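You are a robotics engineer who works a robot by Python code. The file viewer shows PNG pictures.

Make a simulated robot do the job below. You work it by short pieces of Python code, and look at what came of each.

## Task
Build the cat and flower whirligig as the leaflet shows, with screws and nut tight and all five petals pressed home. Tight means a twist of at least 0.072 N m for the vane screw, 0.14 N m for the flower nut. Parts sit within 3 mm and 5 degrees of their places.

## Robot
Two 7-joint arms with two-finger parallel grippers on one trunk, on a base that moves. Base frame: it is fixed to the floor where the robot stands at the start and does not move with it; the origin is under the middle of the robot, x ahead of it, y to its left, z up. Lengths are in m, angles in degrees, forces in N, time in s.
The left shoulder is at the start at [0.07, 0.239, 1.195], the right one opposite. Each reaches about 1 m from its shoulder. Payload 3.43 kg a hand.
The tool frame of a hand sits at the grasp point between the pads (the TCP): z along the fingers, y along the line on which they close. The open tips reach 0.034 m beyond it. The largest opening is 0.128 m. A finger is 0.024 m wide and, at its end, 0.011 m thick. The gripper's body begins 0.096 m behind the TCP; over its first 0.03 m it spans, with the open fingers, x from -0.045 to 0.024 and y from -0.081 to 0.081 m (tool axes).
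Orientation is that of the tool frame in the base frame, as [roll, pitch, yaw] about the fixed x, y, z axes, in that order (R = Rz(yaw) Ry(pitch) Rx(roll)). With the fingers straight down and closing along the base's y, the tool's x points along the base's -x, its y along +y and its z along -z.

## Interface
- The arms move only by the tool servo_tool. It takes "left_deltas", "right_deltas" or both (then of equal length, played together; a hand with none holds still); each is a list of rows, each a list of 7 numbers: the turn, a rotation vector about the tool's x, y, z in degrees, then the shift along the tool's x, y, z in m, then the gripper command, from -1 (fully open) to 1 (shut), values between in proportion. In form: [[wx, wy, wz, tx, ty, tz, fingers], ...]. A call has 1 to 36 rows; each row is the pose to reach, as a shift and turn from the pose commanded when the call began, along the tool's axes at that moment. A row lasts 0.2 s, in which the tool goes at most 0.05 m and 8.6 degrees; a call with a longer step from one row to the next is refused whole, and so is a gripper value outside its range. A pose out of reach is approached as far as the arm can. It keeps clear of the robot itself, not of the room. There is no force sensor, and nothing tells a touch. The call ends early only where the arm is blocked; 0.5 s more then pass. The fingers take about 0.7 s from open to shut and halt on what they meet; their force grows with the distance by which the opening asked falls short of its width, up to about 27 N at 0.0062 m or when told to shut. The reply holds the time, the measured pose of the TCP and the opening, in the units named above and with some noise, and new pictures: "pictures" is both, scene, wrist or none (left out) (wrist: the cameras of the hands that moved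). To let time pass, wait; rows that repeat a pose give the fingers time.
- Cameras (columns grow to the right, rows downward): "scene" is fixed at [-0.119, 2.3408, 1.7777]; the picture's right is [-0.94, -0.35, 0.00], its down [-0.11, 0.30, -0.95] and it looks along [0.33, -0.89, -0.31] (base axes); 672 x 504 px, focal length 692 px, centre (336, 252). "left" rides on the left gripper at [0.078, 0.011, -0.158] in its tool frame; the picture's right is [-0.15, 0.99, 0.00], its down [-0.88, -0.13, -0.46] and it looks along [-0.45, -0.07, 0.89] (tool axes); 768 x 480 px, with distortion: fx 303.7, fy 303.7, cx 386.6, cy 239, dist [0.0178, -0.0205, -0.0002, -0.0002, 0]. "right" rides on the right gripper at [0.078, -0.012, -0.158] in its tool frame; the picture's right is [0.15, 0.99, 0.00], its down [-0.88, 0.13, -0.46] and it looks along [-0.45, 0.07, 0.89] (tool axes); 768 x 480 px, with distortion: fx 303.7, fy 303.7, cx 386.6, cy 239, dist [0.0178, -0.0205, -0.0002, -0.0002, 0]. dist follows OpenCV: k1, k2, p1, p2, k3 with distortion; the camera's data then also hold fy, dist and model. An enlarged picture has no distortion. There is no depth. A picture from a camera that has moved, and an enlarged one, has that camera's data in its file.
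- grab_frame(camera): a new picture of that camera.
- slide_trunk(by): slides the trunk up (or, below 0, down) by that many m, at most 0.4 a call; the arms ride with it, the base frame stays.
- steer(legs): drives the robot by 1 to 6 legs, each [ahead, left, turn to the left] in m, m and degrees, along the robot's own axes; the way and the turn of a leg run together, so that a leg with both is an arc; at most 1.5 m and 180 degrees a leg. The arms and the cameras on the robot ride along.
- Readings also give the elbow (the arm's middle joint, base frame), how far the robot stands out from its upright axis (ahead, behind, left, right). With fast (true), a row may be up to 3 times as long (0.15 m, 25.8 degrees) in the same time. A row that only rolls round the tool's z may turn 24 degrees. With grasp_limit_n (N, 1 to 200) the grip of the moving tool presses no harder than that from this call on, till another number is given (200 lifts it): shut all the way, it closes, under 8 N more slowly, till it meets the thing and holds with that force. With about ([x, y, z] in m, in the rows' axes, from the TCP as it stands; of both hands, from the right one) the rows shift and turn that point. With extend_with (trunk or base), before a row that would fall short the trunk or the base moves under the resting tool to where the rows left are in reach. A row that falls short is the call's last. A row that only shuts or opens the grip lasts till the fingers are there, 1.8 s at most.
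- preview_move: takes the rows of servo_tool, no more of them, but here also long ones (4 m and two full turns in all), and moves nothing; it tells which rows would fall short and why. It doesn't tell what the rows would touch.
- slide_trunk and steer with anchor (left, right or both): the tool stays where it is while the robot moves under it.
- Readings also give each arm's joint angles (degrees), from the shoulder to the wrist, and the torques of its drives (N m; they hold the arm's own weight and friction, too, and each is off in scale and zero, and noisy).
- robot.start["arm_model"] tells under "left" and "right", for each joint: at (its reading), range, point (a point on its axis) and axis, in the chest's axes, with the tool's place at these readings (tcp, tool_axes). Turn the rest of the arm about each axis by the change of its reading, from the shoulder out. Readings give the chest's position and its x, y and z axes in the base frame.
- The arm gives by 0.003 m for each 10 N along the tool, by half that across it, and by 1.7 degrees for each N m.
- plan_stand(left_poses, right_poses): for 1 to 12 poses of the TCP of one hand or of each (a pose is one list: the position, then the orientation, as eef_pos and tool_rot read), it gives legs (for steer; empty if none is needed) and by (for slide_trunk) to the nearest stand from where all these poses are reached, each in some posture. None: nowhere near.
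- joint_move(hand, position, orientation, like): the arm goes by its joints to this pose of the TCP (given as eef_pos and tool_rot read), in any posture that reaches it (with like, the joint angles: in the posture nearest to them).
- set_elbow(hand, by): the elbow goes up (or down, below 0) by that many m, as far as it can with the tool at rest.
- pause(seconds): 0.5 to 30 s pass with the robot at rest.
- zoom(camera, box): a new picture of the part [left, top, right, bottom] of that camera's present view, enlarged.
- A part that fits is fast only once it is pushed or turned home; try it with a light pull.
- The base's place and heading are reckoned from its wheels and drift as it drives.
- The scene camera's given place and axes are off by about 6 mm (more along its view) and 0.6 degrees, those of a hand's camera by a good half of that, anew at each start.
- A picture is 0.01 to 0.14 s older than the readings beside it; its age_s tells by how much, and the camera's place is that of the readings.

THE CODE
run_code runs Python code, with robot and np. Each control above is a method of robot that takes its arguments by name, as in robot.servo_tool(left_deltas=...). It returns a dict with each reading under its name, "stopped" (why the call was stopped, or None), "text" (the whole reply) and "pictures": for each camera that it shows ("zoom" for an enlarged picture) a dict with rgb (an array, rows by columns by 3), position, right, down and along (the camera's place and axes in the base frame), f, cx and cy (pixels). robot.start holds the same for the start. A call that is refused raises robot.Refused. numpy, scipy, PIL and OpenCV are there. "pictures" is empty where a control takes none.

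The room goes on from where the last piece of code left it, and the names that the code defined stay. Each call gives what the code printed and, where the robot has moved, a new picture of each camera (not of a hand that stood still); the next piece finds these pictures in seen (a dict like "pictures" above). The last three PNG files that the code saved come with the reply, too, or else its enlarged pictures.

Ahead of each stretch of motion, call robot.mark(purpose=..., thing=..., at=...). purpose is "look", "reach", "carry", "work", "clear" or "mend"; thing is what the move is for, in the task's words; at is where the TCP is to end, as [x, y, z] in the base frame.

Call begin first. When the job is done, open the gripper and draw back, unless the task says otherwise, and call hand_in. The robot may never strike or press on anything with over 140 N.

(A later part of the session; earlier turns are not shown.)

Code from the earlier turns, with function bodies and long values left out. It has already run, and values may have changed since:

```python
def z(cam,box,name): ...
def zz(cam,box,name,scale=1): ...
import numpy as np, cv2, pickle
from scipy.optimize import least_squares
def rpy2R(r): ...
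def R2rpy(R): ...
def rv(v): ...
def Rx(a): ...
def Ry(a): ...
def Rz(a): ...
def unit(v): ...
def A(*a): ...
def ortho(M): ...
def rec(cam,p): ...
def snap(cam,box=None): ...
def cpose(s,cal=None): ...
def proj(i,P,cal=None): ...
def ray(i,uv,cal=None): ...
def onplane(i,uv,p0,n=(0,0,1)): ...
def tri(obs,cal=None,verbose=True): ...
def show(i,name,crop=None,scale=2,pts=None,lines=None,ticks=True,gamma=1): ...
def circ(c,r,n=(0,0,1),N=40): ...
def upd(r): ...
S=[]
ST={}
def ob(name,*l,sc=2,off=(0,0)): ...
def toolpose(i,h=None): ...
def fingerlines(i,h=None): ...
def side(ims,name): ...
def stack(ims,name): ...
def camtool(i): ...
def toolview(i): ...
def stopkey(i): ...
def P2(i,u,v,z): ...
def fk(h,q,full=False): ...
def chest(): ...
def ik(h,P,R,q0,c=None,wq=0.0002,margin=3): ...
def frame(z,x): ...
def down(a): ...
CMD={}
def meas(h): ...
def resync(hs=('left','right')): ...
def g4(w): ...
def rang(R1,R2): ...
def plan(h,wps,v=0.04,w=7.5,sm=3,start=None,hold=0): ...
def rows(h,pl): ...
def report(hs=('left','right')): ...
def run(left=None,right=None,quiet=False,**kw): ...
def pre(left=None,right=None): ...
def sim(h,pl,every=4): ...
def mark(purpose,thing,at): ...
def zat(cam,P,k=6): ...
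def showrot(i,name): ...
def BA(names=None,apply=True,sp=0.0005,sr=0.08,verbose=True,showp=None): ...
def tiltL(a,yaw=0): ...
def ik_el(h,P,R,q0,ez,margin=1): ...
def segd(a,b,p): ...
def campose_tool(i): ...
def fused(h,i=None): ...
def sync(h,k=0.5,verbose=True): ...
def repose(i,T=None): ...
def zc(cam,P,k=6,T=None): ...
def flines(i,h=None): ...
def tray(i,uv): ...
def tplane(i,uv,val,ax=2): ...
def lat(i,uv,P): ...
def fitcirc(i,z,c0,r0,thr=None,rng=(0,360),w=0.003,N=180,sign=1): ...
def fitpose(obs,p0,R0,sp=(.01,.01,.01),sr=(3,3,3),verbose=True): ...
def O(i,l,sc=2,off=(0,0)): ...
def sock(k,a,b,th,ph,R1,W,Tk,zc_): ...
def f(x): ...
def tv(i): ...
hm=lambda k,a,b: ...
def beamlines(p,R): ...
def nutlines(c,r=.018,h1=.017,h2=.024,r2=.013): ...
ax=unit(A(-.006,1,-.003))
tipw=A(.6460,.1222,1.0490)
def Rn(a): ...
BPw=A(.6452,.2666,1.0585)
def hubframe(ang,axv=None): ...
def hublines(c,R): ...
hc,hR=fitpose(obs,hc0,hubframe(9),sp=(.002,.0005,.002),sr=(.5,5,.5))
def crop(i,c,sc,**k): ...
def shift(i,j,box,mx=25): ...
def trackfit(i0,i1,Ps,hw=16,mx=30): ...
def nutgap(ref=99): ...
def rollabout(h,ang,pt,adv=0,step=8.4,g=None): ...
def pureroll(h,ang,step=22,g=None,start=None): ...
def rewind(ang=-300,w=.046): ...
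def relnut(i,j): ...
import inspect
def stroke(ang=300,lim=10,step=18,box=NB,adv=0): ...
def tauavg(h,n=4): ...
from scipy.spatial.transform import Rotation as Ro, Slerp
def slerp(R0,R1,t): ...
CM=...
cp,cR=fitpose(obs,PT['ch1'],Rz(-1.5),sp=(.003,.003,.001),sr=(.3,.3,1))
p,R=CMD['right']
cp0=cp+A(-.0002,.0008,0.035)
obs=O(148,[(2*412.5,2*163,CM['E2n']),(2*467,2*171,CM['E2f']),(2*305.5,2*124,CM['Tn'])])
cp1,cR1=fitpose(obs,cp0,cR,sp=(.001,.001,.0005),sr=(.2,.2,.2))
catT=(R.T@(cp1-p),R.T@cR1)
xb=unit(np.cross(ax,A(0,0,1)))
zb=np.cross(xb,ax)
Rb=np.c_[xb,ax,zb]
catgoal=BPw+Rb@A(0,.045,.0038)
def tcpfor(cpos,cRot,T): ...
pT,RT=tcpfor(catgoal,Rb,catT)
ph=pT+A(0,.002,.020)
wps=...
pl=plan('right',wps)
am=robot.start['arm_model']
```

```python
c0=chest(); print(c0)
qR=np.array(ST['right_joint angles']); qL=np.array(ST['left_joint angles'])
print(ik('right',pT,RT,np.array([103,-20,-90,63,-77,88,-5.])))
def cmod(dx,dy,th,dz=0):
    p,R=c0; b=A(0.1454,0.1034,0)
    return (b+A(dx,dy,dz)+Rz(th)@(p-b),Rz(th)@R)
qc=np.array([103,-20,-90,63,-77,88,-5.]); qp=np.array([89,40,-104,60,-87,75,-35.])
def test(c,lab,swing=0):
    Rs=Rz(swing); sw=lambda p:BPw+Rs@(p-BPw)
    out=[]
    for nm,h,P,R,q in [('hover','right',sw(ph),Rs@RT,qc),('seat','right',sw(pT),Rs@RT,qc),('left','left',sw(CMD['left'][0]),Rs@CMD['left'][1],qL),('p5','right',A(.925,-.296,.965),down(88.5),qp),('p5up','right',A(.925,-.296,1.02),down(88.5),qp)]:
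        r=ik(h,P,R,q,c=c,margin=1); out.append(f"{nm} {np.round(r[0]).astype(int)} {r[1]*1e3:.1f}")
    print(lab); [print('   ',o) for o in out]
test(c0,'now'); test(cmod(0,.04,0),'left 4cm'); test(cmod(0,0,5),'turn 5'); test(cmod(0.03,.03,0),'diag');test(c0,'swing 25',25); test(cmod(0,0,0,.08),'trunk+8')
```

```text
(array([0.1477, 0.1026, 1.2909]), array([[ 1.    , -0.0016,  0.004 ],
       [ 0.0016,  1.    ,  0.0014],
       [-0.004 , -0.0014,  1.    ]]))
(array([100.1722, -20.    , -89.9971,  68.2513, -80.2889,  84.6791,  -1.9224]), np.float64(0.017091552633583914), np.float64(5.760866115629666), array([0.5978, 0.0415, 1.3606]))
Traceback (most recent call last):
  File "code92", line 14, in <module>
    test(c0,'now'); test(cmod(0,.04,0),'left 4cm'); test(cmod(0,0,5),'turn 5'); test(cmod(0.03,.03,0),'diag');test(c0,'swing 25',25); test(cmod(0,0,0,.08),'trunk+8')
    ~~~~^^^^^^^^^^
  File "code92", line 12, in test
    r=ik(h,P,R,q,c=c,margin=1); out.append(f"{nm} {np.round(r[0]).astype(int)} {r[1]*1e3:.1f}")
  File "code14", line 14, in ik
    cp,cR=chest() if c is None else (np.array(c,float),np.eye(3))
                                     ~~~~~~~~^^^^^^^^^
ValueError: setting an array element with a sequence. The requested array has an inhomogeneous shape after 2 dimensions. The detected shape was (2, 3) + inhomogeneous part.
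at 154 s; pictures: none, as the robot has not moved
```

```python
bb=A(0.1454,0.1034,0)
def test(lab,dx=0,dy=0,th=0,dz=0,swing=0):
    Rs=Rz(swing); sw=lambda p:BPw+Rs@(p-BPw); Ri=Rz(-th); tf=lambda P:bb+Ri@(P-bb-A(dx,dy,dz))
    print(lab)
    for nm,h,P,R,q in [('hover','right',sw(ph),Rs@RT,qc),('seat','right',sw(pT),Rs@RT,qc),('left','left',sw(CMD['left'][0]),Rs@CMD['left'][1],qL),('p5','right',A(.925,-.296,.965),down(88.5),qp),('p5up','right',A(.925,-.296,1.02),down(88.5),qp)]:
        r=ik(h,tf(P),Ri@R,q,margin=1,wq=2e-5); print('   ',nm,np.round(r[0]).astype(int),f"{r[1]*1e3:.1f}mm {r[2]:.1f}deg",np.round(r[3],2))
test('now'); test('left 4',dy=.04); test('turn 5',th=5); test('diag',.03,.03);test('swing 25',swing=25); test('trunk+8',dz=.08)
```

```text
now
    hover [103 -22 -90  64 -78  87  -4] 12.9mm 4.4deg [0.59 0.06 1.38]
    seat [100 -22 -90  65 -80  87  -3] 11.8mm 4.0deg [0.59 0.05 1.36]
    left [ 32  69 -48  90 159 -73  78] 0.0mm 0.0deg [0.32 0.73 1.15]
    p5 [  86   31 -101   44  -83   79  -77] 0.0mm 0.0deg [ 0.59 -0.33  1.26]
    p5up [  91   33 -100   46  -82   83  -76] 0.0mm 0.0deg [ 0.59 -0.34  1.29]
left 4
    hover [103 -21 -91  66 -76  90  -4] 0.0mm 0.0deg [0.59 0.05 1.38]
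    seat [102 -20 -92  67 -77  89  -3] 0.0mm 0.0deg [0.6  0.04 1.37]
    left [ 32  68 -49  95 157 -67  80] 0.0mm 0.0deg [0.33 0.73 1.15]
    p5 [  86   32 -100   38  -82   80  -83] 0.0mm 0.0deg [ 0.59 -0.34  1.26]
    p5up [  90   33 -100   41  -82   84  -81] 0.0mm 0.0deg [ 0.59 -0.34  1.29]
turn 5
    hover [103 -21 -91  61 -76  91  -3] 0.0mm 0.0deg [0.59 0.05 1.38]
    seat [102 -20 -93  63 -77  89  -3] 0.0mm 0.0deg [0.6  0.04 1.37]
    left [ 39  62 -51  87 154 -75  82] 0.0mm 0.0deg [0.37 0.71 1.13]
    p5 [  87   41 -102   52  -83   78  -73] 0.0mm 0.0deg [ 0.56 -0.39  1.27]
    p5up [  92   42 -101   54  -83   83  -72] 0.0mm 0.0deg [ 0.55 -0.4   1.3 ]
diag
    hover [104 -22 -90  69 -76  90   0] 0.0mm 0.0deg [0.59 0.05 1.38]
    seat [102 -21 -92  70 -77  88   1] 0.0mm 0.0deg [0.59 0.05 1.37]
    left [ 28  72 -49  99 160 -66  76] 0.0mm 0.0deg [0.3  0.74 1.16]
    p5 [  87   39 -102   53  -84   78  -74] 0.0mm 0.0deg [ 0.57 -0.38  1.27]
    p5up [  92   40 -101   55  -83   82  -73] 0.0mm 0.0deg [ 0.56 -0.38  1.3 ]
swing 25
    hover [105 -22 -90  74 -75  87 -19] 4.9mm 1.7deg [0.58 0.06 1.39]
    seat [102 -22 -90  75 -78  87 -19] 4.2mm 1.4deg [0.59 0.06 1.37]
    left [-32  69   9 119 155 -40  80] 0.0mm 0.0deg [0.16 0.74 1.15]
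    p5 [  86   31 -101   44  -83   79  -77] 0.0mm 0.0deg [ 0.59 -0.33  1.26]
    p5up [  91   33 -100   46  -82   83  -76] 0.0mm 0.0deg [ 0.59 -0.34  1.29]
trunk+8
    hover [ 92 -22 -90  66 -88  86  -2] 12.3mm 4.2deg [0.6  0.05 1.31]
    seat [ 90 -22 -90  66 -91  86  -2] 11.5mm 3.9deg [0.6  0.05 1.29]
    left [ 29  64 -50  82 156 -75  70] 0.0mm 0.0deg [0.33 0.71 1.11]
    p5 [  79   28 -100   35  -83   73  -81] 0.0mm 0.0deg [ 0.6  -0.31  1.21]
    p5up [  84   31 -101   42  -83   77  -78] 0.0mm 0.0deg [ 0.6  -0.33  1.25]
at 154 s; pictures: none, as the robot has not moved
```

```python
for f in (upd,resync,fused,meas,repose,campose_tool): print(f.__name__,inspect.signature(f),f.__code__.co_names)
test('6/15',dy=.015,th=6)
ref_s=zc('scene',A(0.645,0.30,1.0),5); ref_s2=zc('scene',A(0.645,0.267,0.9),6); ref_l=snap('left'); ref_l2=zc('left',A(0.645,0.30,1.03),2.5)
show(ref_s,'a.png',scale=1.5); show(ref_s2,'b.png',scale=1.5); show(ref_l,'c.png',scale=1.5); print(ref_s,ref_s2,ref_l,ref_l2)
```

```text
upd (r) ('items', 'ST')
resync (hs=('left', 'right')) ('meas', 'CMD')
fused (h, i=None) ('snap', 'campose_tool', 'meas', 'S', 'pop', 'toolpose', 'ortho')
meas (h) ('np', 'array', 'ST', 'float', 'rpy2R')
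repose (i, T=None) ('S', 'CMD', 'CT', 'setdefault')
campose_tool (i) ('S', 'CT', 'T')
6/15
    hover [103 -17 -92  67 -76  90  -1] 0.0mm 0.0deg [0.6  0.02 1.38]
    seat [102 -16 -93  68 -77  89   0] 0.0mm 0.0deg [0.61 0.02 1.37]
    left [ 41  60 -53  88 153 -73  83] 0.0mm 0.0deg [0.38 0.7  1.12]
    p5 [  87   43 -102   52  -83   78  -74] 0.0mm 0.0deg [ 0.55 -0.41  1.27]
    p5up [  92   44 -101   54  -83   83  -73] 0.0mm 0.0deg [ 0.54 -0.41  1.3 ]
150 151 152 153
at 154 s; pictures: a.png, b.png, c.png
```

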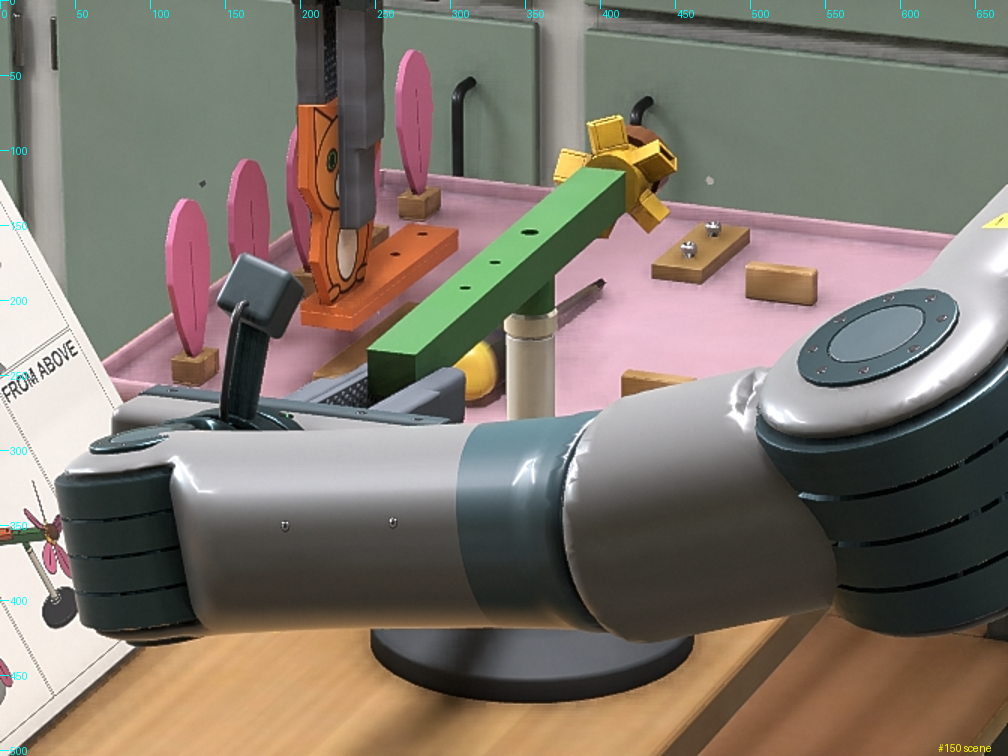

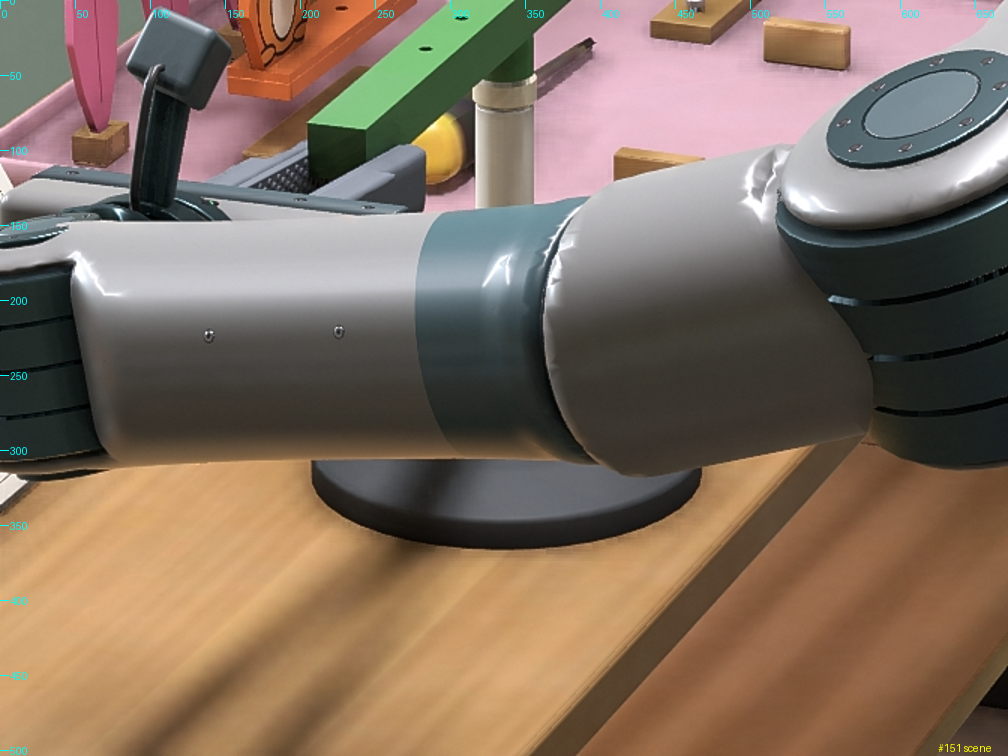

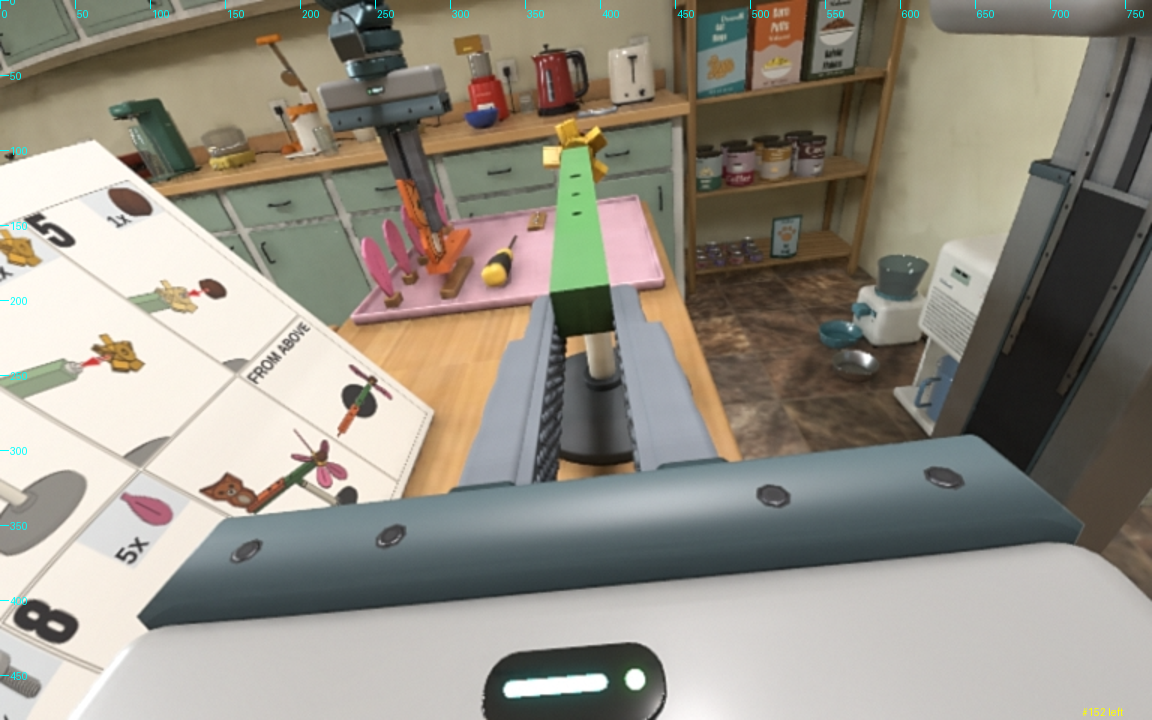

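```python
oldCMD={h:(CMD[h][0].copy(),CMD[h][1].copy()) for h in CMD}
mark('carry','cat vane',pT)
r=robot.steer(legs=[[0,0.012,6]],anchor='left'); upd(r); print(r['stopped'],r['text'][:300]); print(ST['robot x, y, heading'])
resync(('right',)); report(['right','left'])
n_s=zc('scene',A(0.645,0.30,1.0),5); n_s2=zc('scene',A(0.645,0.267,0.9),6); n_l=snap('left'); n_l2=zc('left',A(0.645,0.30,1.03),2.5)
print('hub',shift(ref_s,n_s,(365,70,455,160)),'tail',shift(ref_s,n_s,(240,215,300,260)),'post',shift(ref_s,n_s,(330,195,380,235)),'base',shift(ref_s2,n_s2,(205,325,470,370)),'blk',shift(ref_s,n_s,(490,170,550,210)))
show(n_s,'a.png',scale=1.5); show(n_l,'c.png',scale=1.5); print(n_s,n_s2,n_l,n_l2)
```

```text
None t: 155.6
left_eef_pos: [0.6447, 0.4412, 1.0342]
left_tool_rot: [176.1, -82.9, -86.2]
left_finger_gap: 0.0212
left_joint angles: [39.1, 60.1, -50.6, 88.7, 151.9, -73.7, 84.6]
left_joint torques: [14.82, 11.08, 5.94, 4.54, 1.2, -0.09, 0.23]
left_elbow: [0.3138, 0.7332, 1.1216]
right_eef_pos: [0.8575, 
[0.1382, 0.1133, 6.0]
R [0.8575 0.0789 0.9926] err mm [0. 0. 0.] deg [0. 0. 0.] gap 0.0055 
   q [91.8, 20.5, -103.4, 75.3, -85.3, 78.0, -34.4] tau [31.85, 0.12, 9.04, -0.99, 0.12, 0.43, -0.04]
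L [0.6447 0.4412 1.0342] err mm [ 1.  -0.1 -0.3] deg [ 0.08  0.48 -0.45] gap 0.0212 
   q [39.1, 60.1, -50.6, 88.7, 151.9, -73.7, 84.6] tau [14.82, 11.08, 5.94, 4.54, 1.2, -0.09, 0.23]
hub (array([ 0.3407, -0.1364]), 0.98) tail (array([-0.8896, -0.166 ]), 0.97) post (array([-0.0447, -0.0781]), 0.99) base (array([-0.1121,  0.2266]), 0.55) blk (array([ 0.0266, -0.0075]), 1.0)
154 155 156 157
at 156 s; pictures: scene, right, a.png, c.png
```

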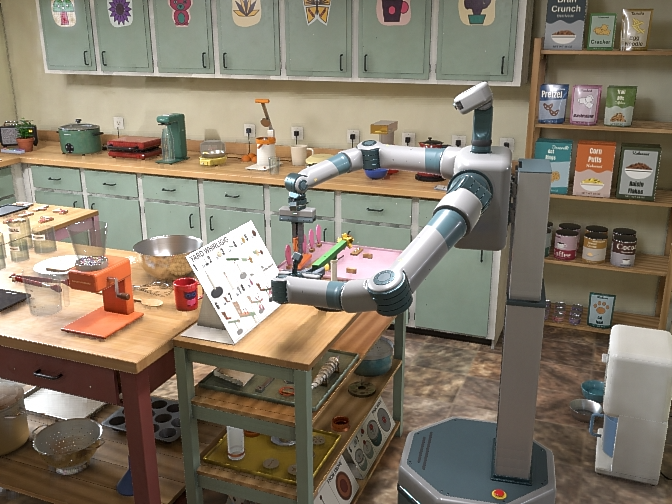

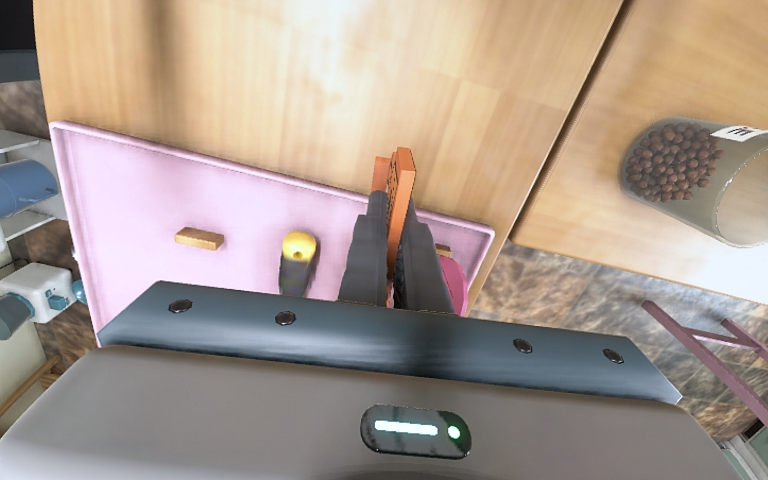

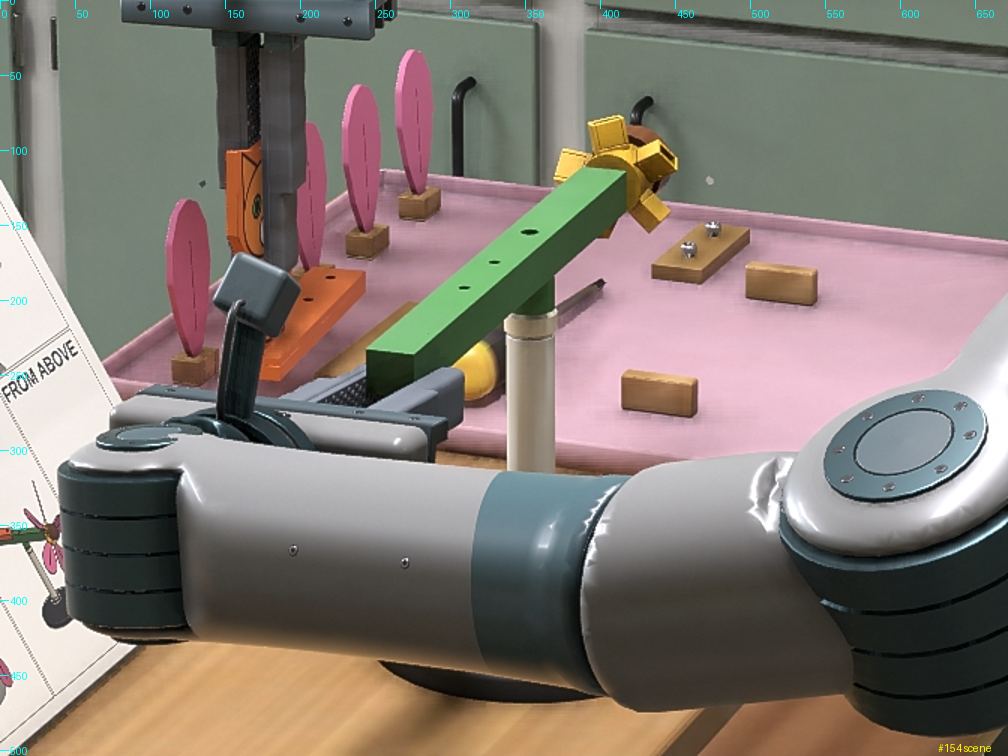

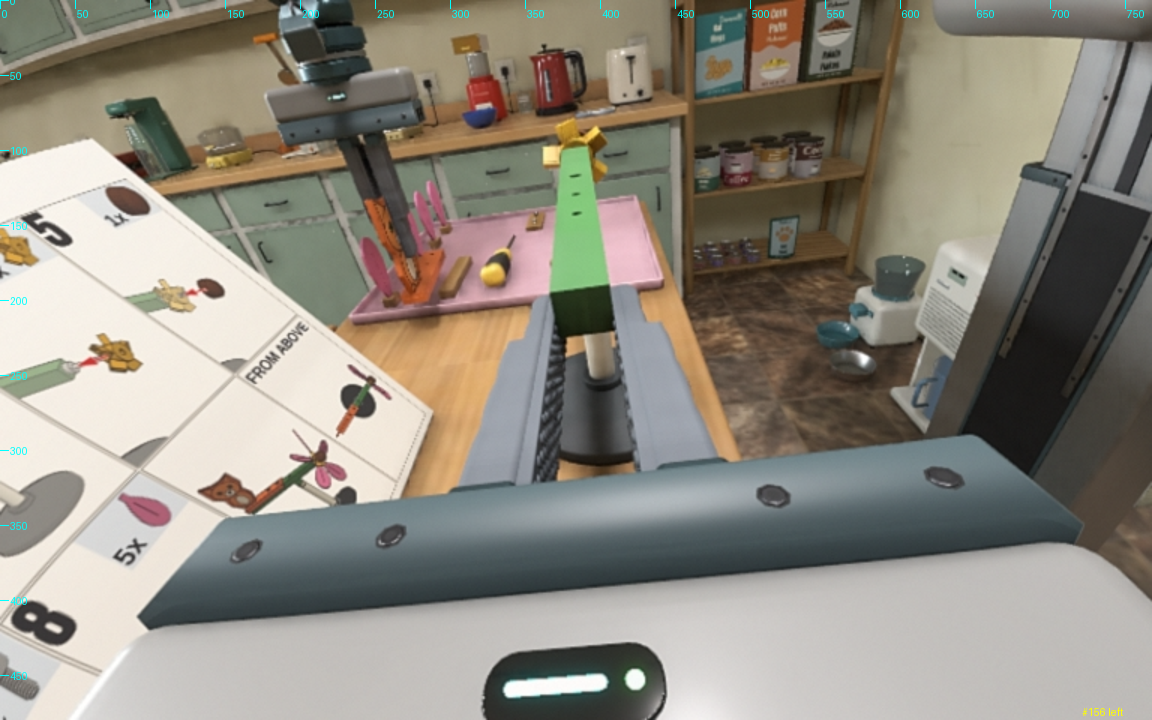

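```python
sync('right',.5); 
dR=Rz(-0.2); ax=dR@ax; Rb=dR@Rb; CMD['left']=(CMD['left'][0]+A(.0006,0,0),rv(A(0,.2,-.3))@CMD['left'][1])
hc=BPw+dR@(hc-BPw); hR=dR@hR; tipw=BPw+dR@(tipw-BPw)
catgoal=BPw+Rb@A(0,.045,.0038); pT,RT=tcpfor(catgoal,Rb,catT); ph=pT+A(0,.002,.020)
wps=[dict(p=A(0.815,0.135,1.08),R=slerp(CMD['right'][1],RT,.4)),dict(p=A(0.74,0.28,1.17),R=RT),dict(p=ph+A(0.02,-0.015,0.018),R=RT),dict(p=ph,R=RT,v=.012)]
pl=plan('right',wps); print(len(pl)); sim('right',pl); pre(None,pl)
```

```text
sync right [ 0.61 -0.31 -0.89] [0.05 0.06 0.03]
17
0 [0.855 0.082 0.998] [  92.   20. -103.   74.  -85.   78.  -35.] 0.000 0.0 [ 0.66 -0.19  1.3 ]
4 [0.806 0.154 1.089] [  99.   15. -100.   80.  -80.   84.  -23.] 0.000 0.0 [ 0.66 -0.15  1.35]
8 [0.741 0.276 1.161] [105.   1. -96.  76. -74.  88. -11.] 0.000 0.0 [ 0.65 -0.05  1.4 ]
12 [0.669 0.394 1.168] [106. -14. -95.  66. -72.  89.  -4.] 0.000 0.0 [0.61 0.06 1.4 ]
16 [0.645 0.419 1.153] [105. -17. -95.  66. -73.  88.  -2.] 0.000 0.0 [0.6  0.08 1.39]
17 rows: every row is in reach
at 156 s; pictures: scene
```

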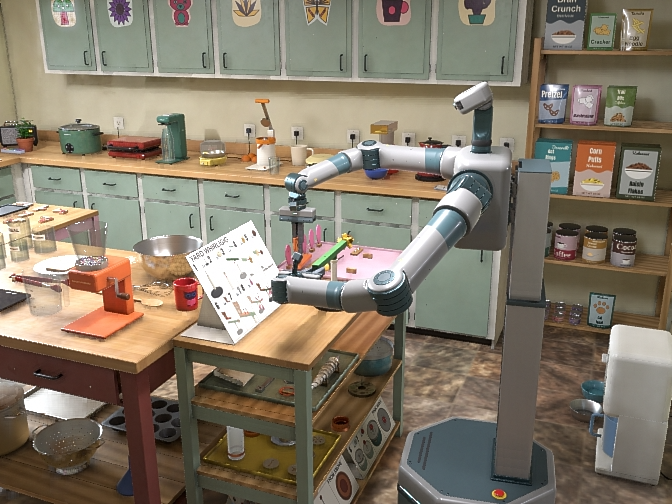

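```python
run(None,pl,quiet=True); report(['right','left']); sync('right',.5)
def catlines(p,R):
    L=[]; w=.0144
    for z in (0,-.0116):
        L.append([p+R@A(x,y,z) for x,y in ((-w,-.015),(w,-.015),(w,.128),(-w,.128),(-w,-.015))])
    return L
def catnow():
    p,R=CMD['right']; return p+R@catT[0],R@catT[1]
i1=zc('left',A(0.645,0.40,1.07),3); i2=zc('right',A(0.645,0.43,1.07),5); k=zc('scene',A(0.645,0.37,1.08),10)
Ls=catlines(*catnow())+beamlines(BPw,Rb)
show(i1,'a.png'); show(i2,'b.png'); show(k,'c.png'); print(i1,i2,k)
```

```text
R [0.644  0.4179 1.1528] err mm [-0.7 -0.8 -0.3] deg [-0.01  0.12  0.17] gap 0.0055 
   q [105.5, -17.0, -94.3, 67.1, -72.9, 87.8, -1.0] tau [26.69, 4.26, 7.17, -2.26, 0.0, 0.37, 0.08]
L [0.6448 0.4411 1.0343] err mm [ 0.5 -0.2 -0.2] deg [ 0.18  0.25 -0.05] gap 0.0212 
   q [39.3, 60.2, -50.7, 89.0, 151.7, -73.4, 84.9] tau [15.27, 9.48, 7.3, 5.3, 1.12, 0.01, 0.16]
sync right [-0.19 -0.5  -0.36] [0.01 0.19 0.17]
158 159 160
at 159 s; pictures: scene, right, a.png, b.png, c.png
```

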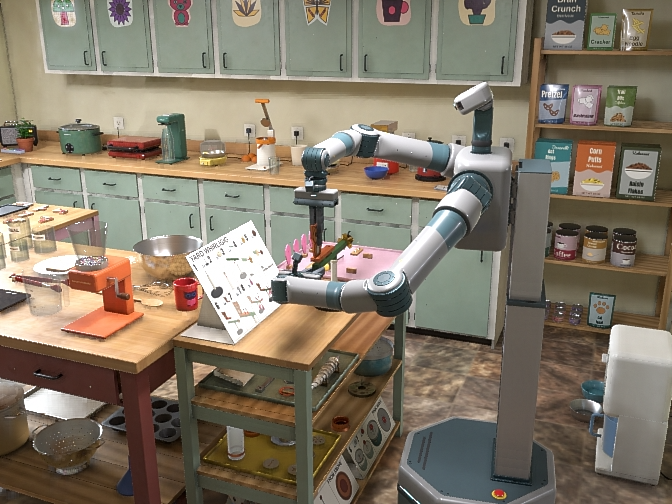

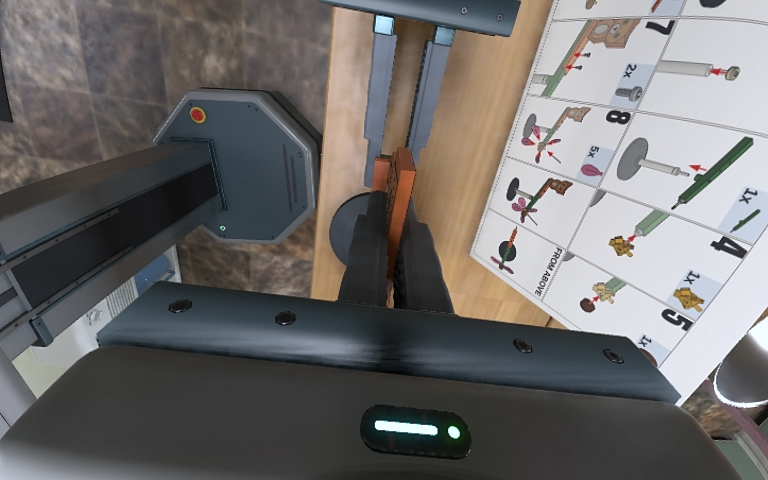

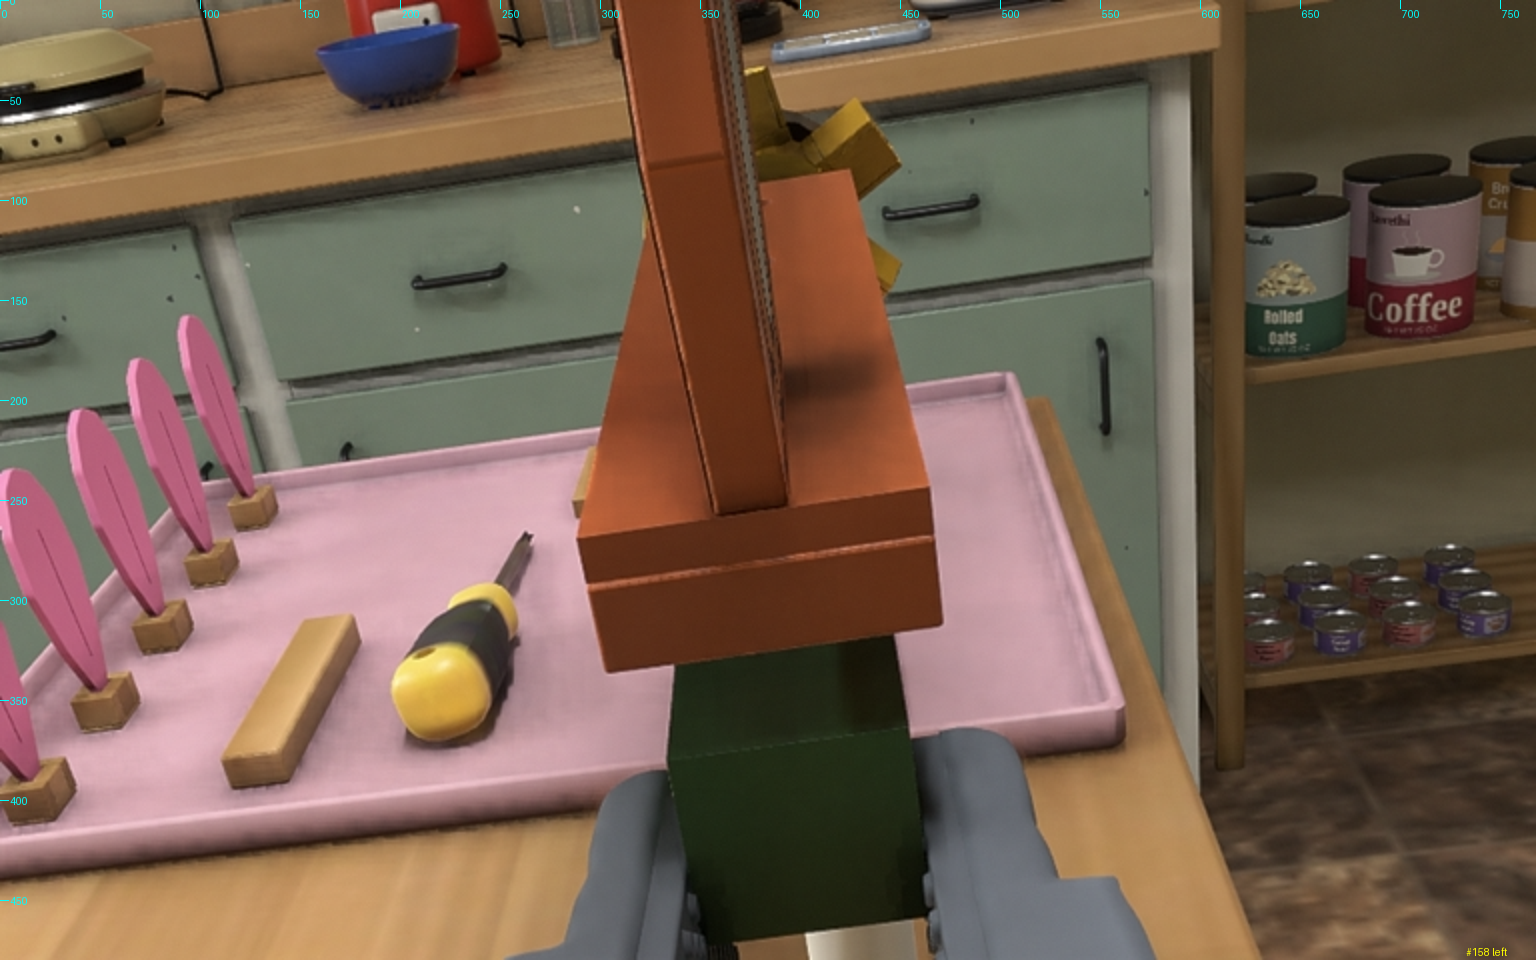

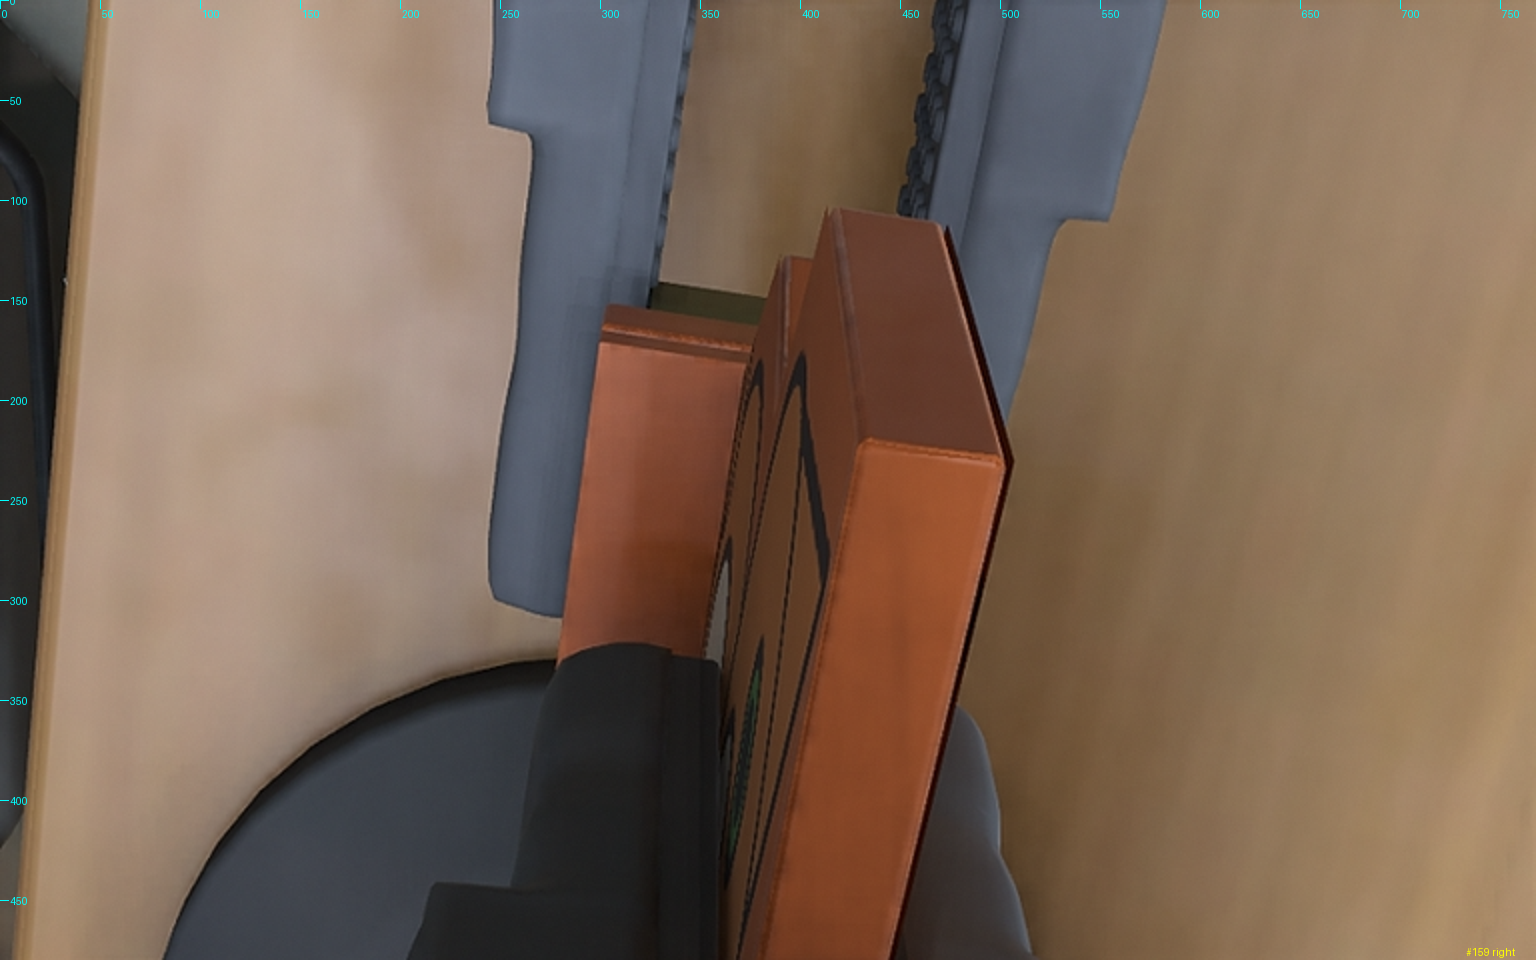

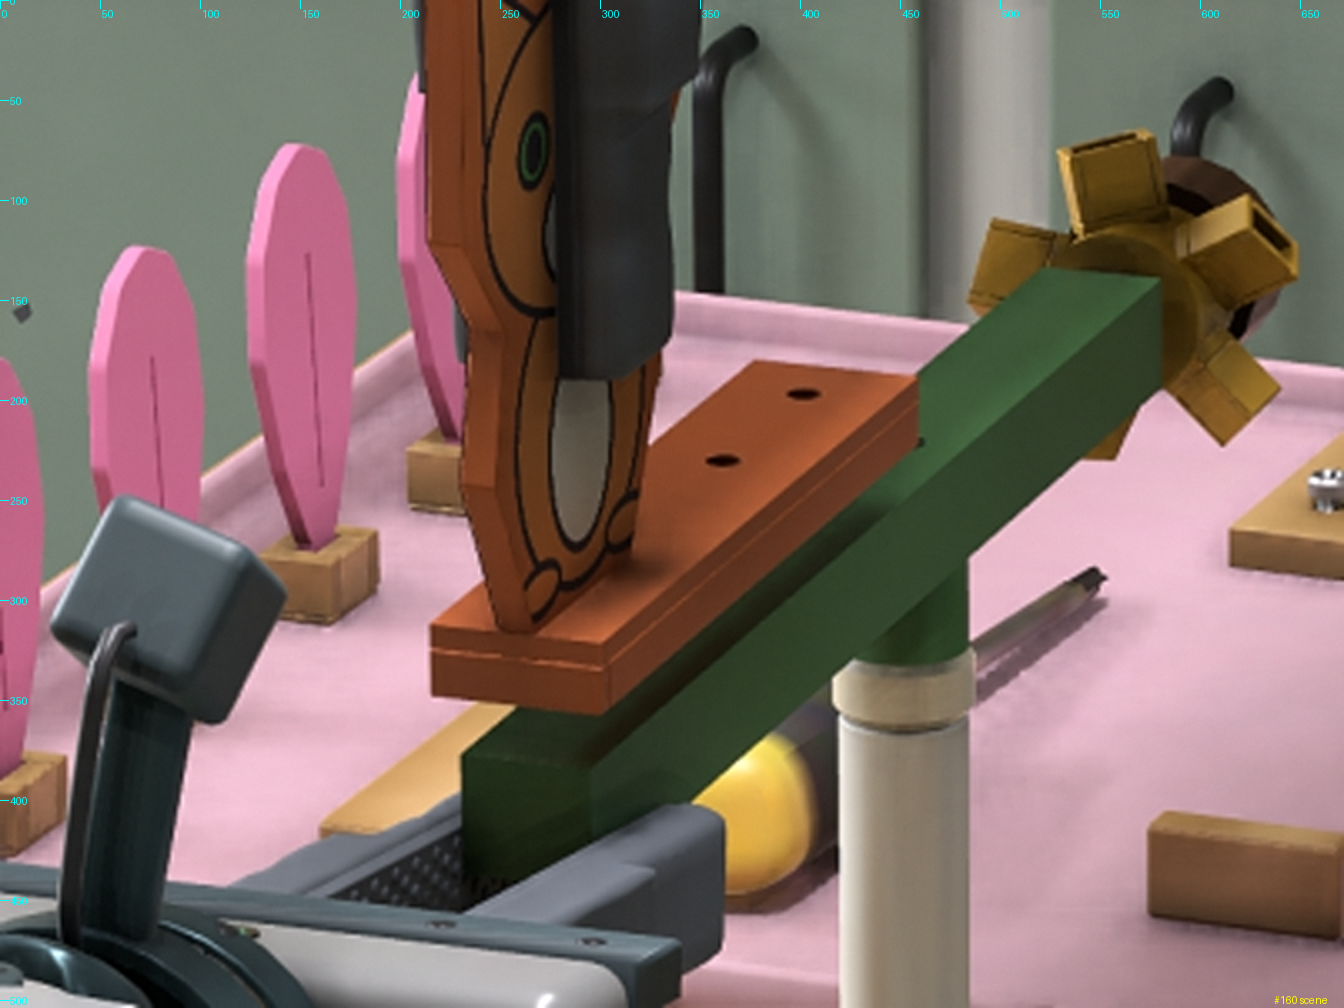

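```python
show(157,'a.png',crop=(230,20,540,480),scale=2.5,gamma=.7); show(158,'b.png',crop=(270,220,500,480),scale=4,gamma=.6); show(160,'c.png',crop=(200,160,480,420),scale=4,gamma=.6)
print(S[157]['position'],S[158]['position'])
```

```text
Traceback (most recent call last):
  File "code98", line 2, in <module>
    print(S[157]['position'],S[158]['position'])
          ~~~~~~^^^^^^^^^^^^
KeyError: 'position'
at 159 s; pictures: a.png, b.png, c.png
```

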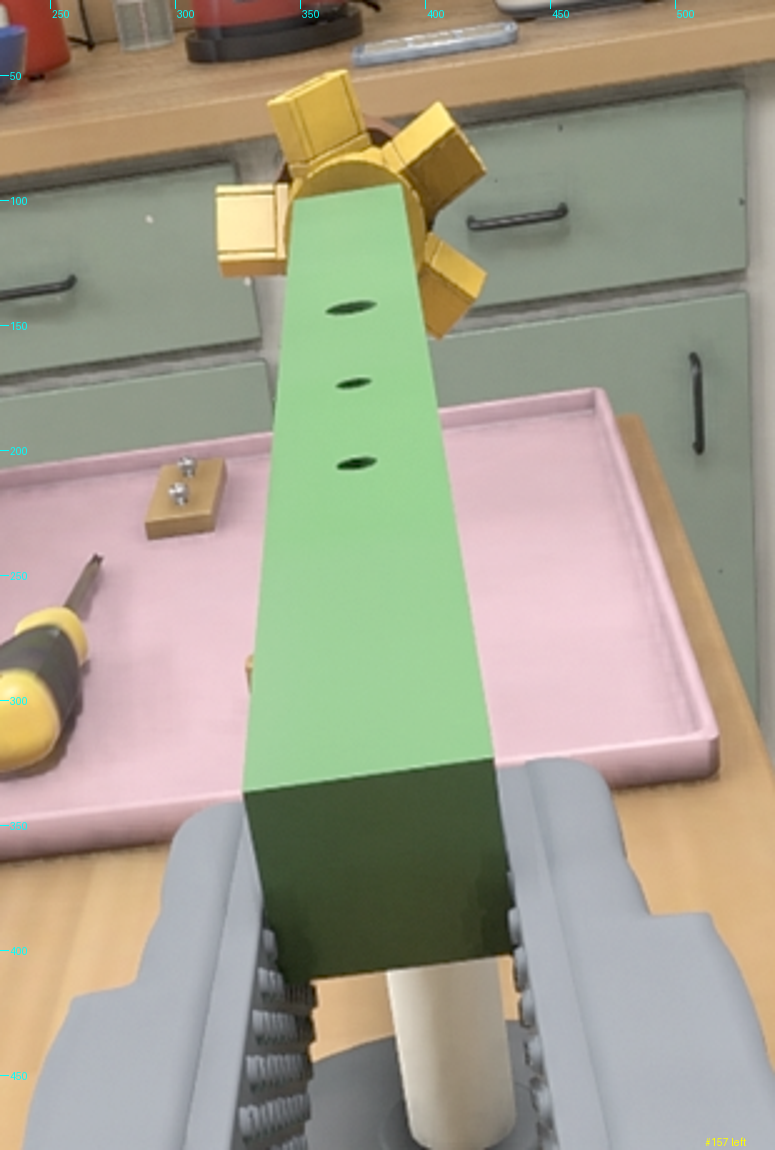

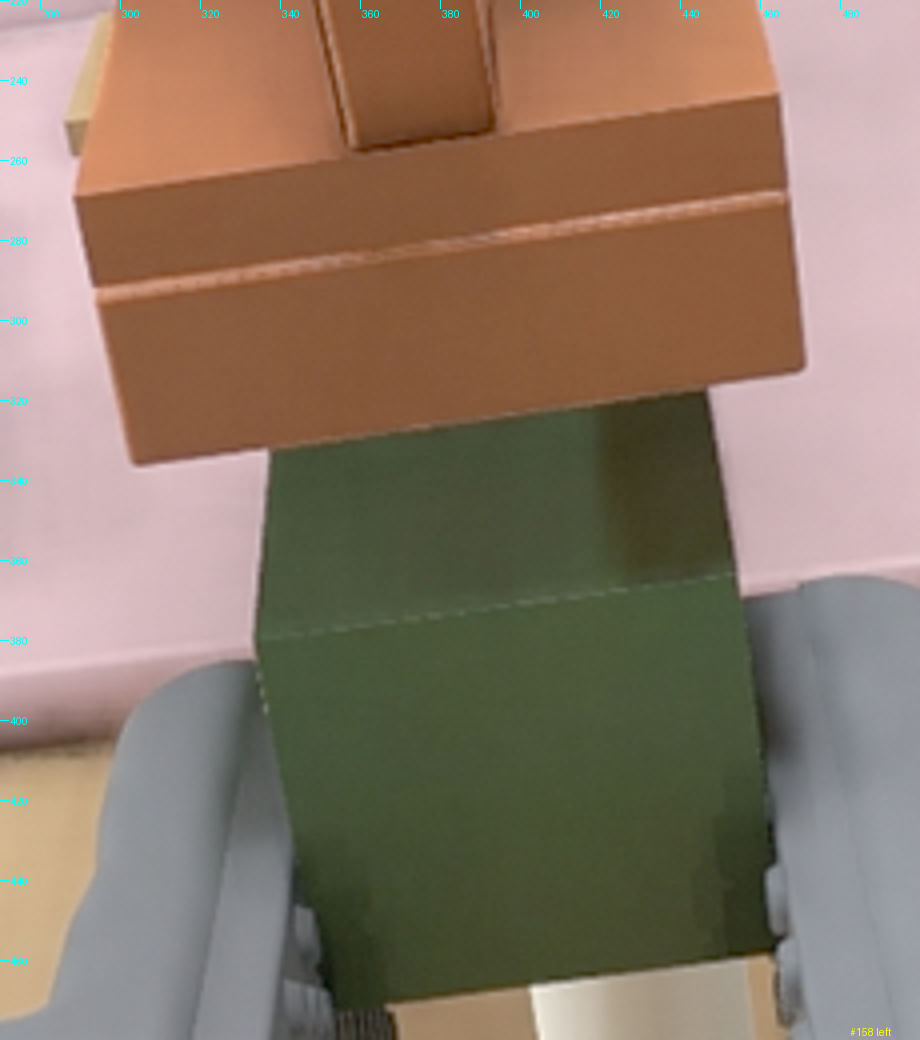

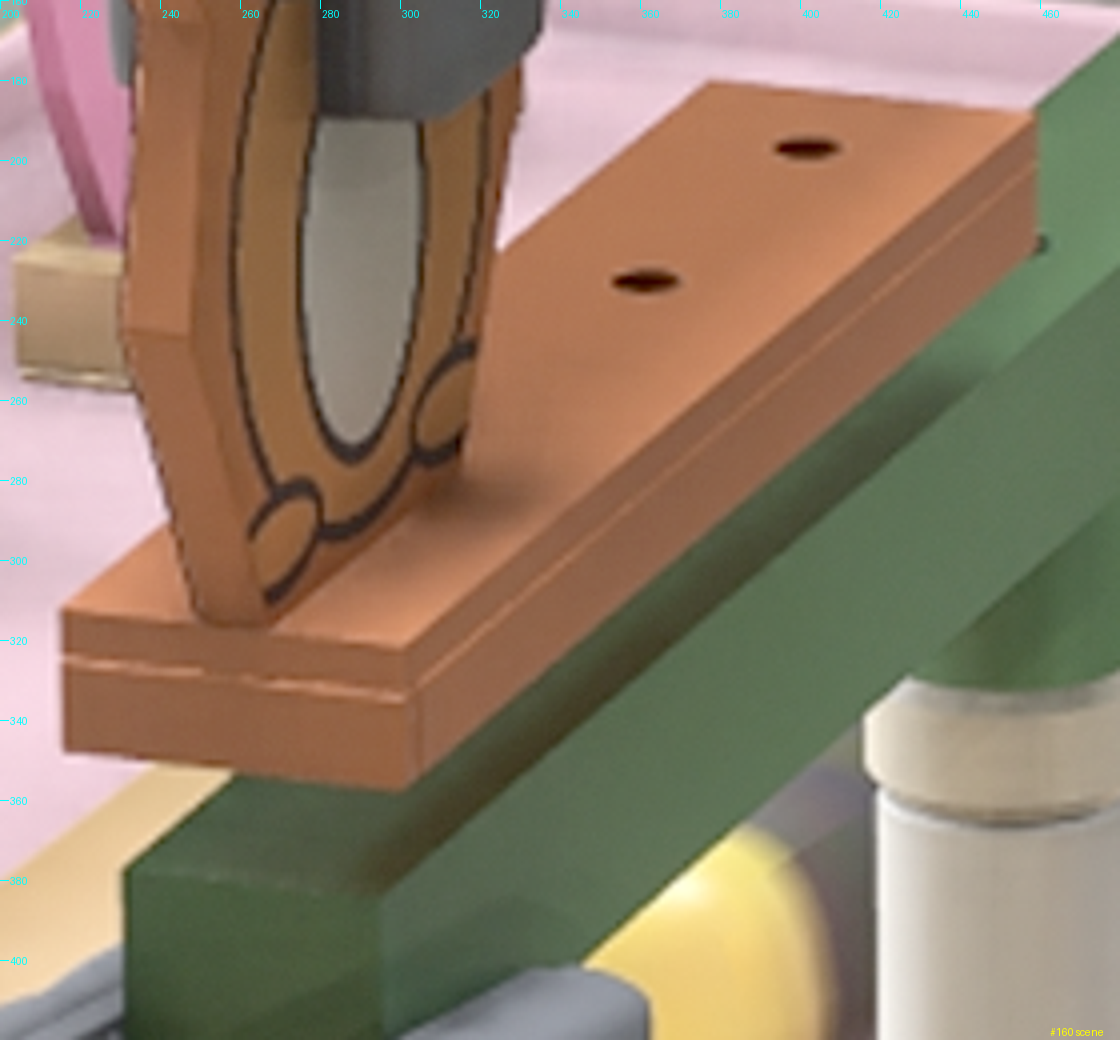

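```python
def joint(bodies,obs,groups,extra=None,verbose=True,cs=(.0015,.25)):
    """bodies: {name:(p0,R0,sp,sr)}; obs: list (pic,(u,v) stored px,body,model or fn(extra)); groups {pic:groupname}; extra {name:(val,sd)}"""
    bn=list(bodies); gn=sorted(set(groups.values())); extra=extra or {}; en=list(extra)
    def unpack(x):
        B={n:(bodies[n][0]+x[6*k:6*k+3]*1e-3,rv(x[6*k+3:6*k+6])@bodies[n][1]) for k,n in enumerate(bn)}
        o=6*len(bn); G={n:x[o+6*k:o+6*k+6] for k,n in enumerate(gn)}; o+=6*len(gn)
        E={n:extra[n][0]+x[o+k]*extra[n][1] for k,n in enumerate(en)}; return B,G,E
    cpos={i:ray(i,(300,200))[0] for i in groups}
    def res(x):
        B,G,E=unpack(x); r=[]
        for i,uv,b,m in obs:
            m=m(E) if callable(m) else np.array(m,float); P=B[b][0]+B[b][1]@m; g=G[groups[i]]
            P=cpos[i]+rv(g[3:])@(P-cpos[i])+g[:3]*1e-3
            r.append((proj(i,P)-np.array(uv))/0.7)
        pr=[]
        for k,n in enumerate(bn): pr+= [x[6*k:6*k+3]*1e-3/np.array(bodies[n][2]),x[6*k+3:6*k+6]/np.array(bodies[n][3])]
        for n in gn: pr+=[G[n][:3]*1e-3/cs[0],G[n][3:]/cs[1]]
        pr.append(x[len(x)-len(en):] if en else np.zeros(0))
        return np.concatenate(r+pr)
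    s=least_squares(res,np.zeros(6*len(bn)+6*len(gn)+len(en))); B,G,E=unpack(s.x)
    C=np.linalg.inv(s.jac.T@s.jac)
    if verbose:
        for k,n in enumerate(bn): print(n,np.round(B[n][0],4),'d mm',np.round(s.x[6*k:6*k+3],2),'deg',np.round(s.x[6*k+3:6*k+6],2))
        for n in gn: print('  cam',n,np.round(G[n],2))
        print('  extra',{n:round(float(v),5) for n,v in E.items()}); print('  res px',np.round(s.fun[:2*len(obs)]*.7,1))
        if len(bn)>1:
            J=np.zeros((6,len(s.x))); J[:,:6]=np.eye(6); J[:,6:12]=-np.eye(6); print('  rel sd',np.round(np.sqrt(np.diag(J@C@J.T)),2))
    return B,G,E
def cr(c,sc,*uv): return (c[0]+uv[0]/sc,c[1]+uv[1]/sc)
T=lambda sx,z:(lambda E:A(sx*E['w'],E['L'],-E['h']*z)); F=lambda sx,z:(lambda E:A(sx*E['w'],-E['F'],-E['h']*z))
a=(270,220);b=(200,160);c=(230,20)
obs=[(158,cr(a,4,76,197),'cat',T(1,0)),(158,cr(a,4,778,93),'cat',T(-1,0)),(158,cr(a,4,133,466),'cat',T(1,1)),(158,cr(a,4,805,369),'cat',T(-1,1)),(158,(425,85),'cat',F(-1,0)),
(160,cr(b,4,61,610),'cat',T(1,0)),(160,cr(b,4,408,648),'cat',T(-1,0)),(160,cr(b,4,63,751),'cat',T(1,1)),(160,cr(b,4,409,792),'cat',T(-1,1)),(160,cr(b,4,1036,115),'cat',F(-1,0)),(160,cr(b,4,709,80),'cat',F(1,0)),(160,cr(b,4,807,148),'cat',(0,0,0)),(160,cr(b,4,646,281),'cat',(0,.037,0)),
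(159,(300,170.5),'cat',T(-1,0)),(159,(304,152),'cat',T(-1,1)),
(158,cr(a,4,255,640),'beam',(.011,.17,0)),(158,cr(a,4,738,573),'beam',(-.011,.17,0)),
(157,cr(c,2.5,244,793),'beam',(.011,.17,0)),(157,cr(c,2.5,493,757),'beam',(-.011,.17,0)),(157,cr(c,2.5,356,463),'beam',(0,.082,0)),(157,cr(c,2.5,353,383),'beam',(0,.045,0)),(157,cr(c,2.5,351,307),'beam',(0,0,0)),(157,cr(c,2.5,293,201),'beam',(.011,-.1,0)),(157,cr(c,2.5,401,184),'beam',(-.011,-.1,0)),
(160,cr(b,4,124,871),'beam',(.011,.17,0)),(160,cr(b,4,384,897),'beam',(-.011,.17,0)),(160,(522.5,133.5),'beam',(.011,-.1,0)),(160,(580.5,140),'beam',(-.011,-.1,0)),(160,(580.5,194),'beam',(-.011,-.1,-.02)),
(159,(327,141),'beam',(-.011,.17,-.02))]
cn=catnow()
B,G,E=joint(dict(cat=(cn[0],cn[1],(.002,)*3,(.5,)*3),beam=(BPw,Rb,(.002,)*3,(.5,)*3)),obs,{157:'L',158:'L',159:'R',160:'S'},dict(w=(.0144,.0003),L=(.128,.0005),F=(.015,.0005),h=(.0116,.0005)))
rel=B['beam'][1].T@(B['cat'][0]-B['beam'][0]); Rrel=B['beam'][1].T@B['cat'][1]; print('h1 in beam',rel*1e3,'rear',(rel+Rrel@A(0,.128,0))*1e3,Ro.from_matrix(Rrel).as_rotvec(degrees=True))
```

```text
cat [0.6445 0.3133 1.0812] d mm [-0.54 -0.09 -0.76] deg [-0.   -0.09 -0.14]
beam [0.6446 0.2667 1.0586] d mm [-0.58  0.12  0.15] deg [-0.    0.07 -0.06]
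  cam L [-0.81  0.07 -0.74 -0.15  0.    0.19]
  cam R [-0.21 -0.01  0.3   0.1  -0.09 -0.  ]
  cam S [ 0.39 -0.05  0.1   0.01 -0.03 -0.01]
  extra {'w': 0.01447, 'L': 0.12755, 'F': 0.01477, 'h': 0.0119}
  res px [-0.1  0.1  0.2  0.1  0.1 -0.   0.5  0.1 -0.9 -0.1 -0.1 -0.7 -0.6 -0.2 -0.  -0.  -0.3 -0.1  0.2 -0.  -0.2 -0.2  0.5  0.3  0.5  0.5  0.5 -0.7 -0.4
  0.8  1.3 -0.1  1.2 -0.3 -2.2 -0.4 -1.5 -0.2 -0.3  0.6  0.1  0.5  0.1  0.5  0.8 -0.3  0.3 -0.5  0.2 -0.2  0.5  1.  -1.3 -0.2  0.3 -0.4  0.3  0.3
 -0.1 -0.1]
  rel sd [0.17 0.4  0.18 0.08 0.3  0.07]
h1 in beam [-0.0835 46.4921 22.7073] rear [ -0.0985 174.4921  22.7223] [ 0.0067 -0.0593  0.0067]
at 159 s; pictures: none, as the robot has not moved
```

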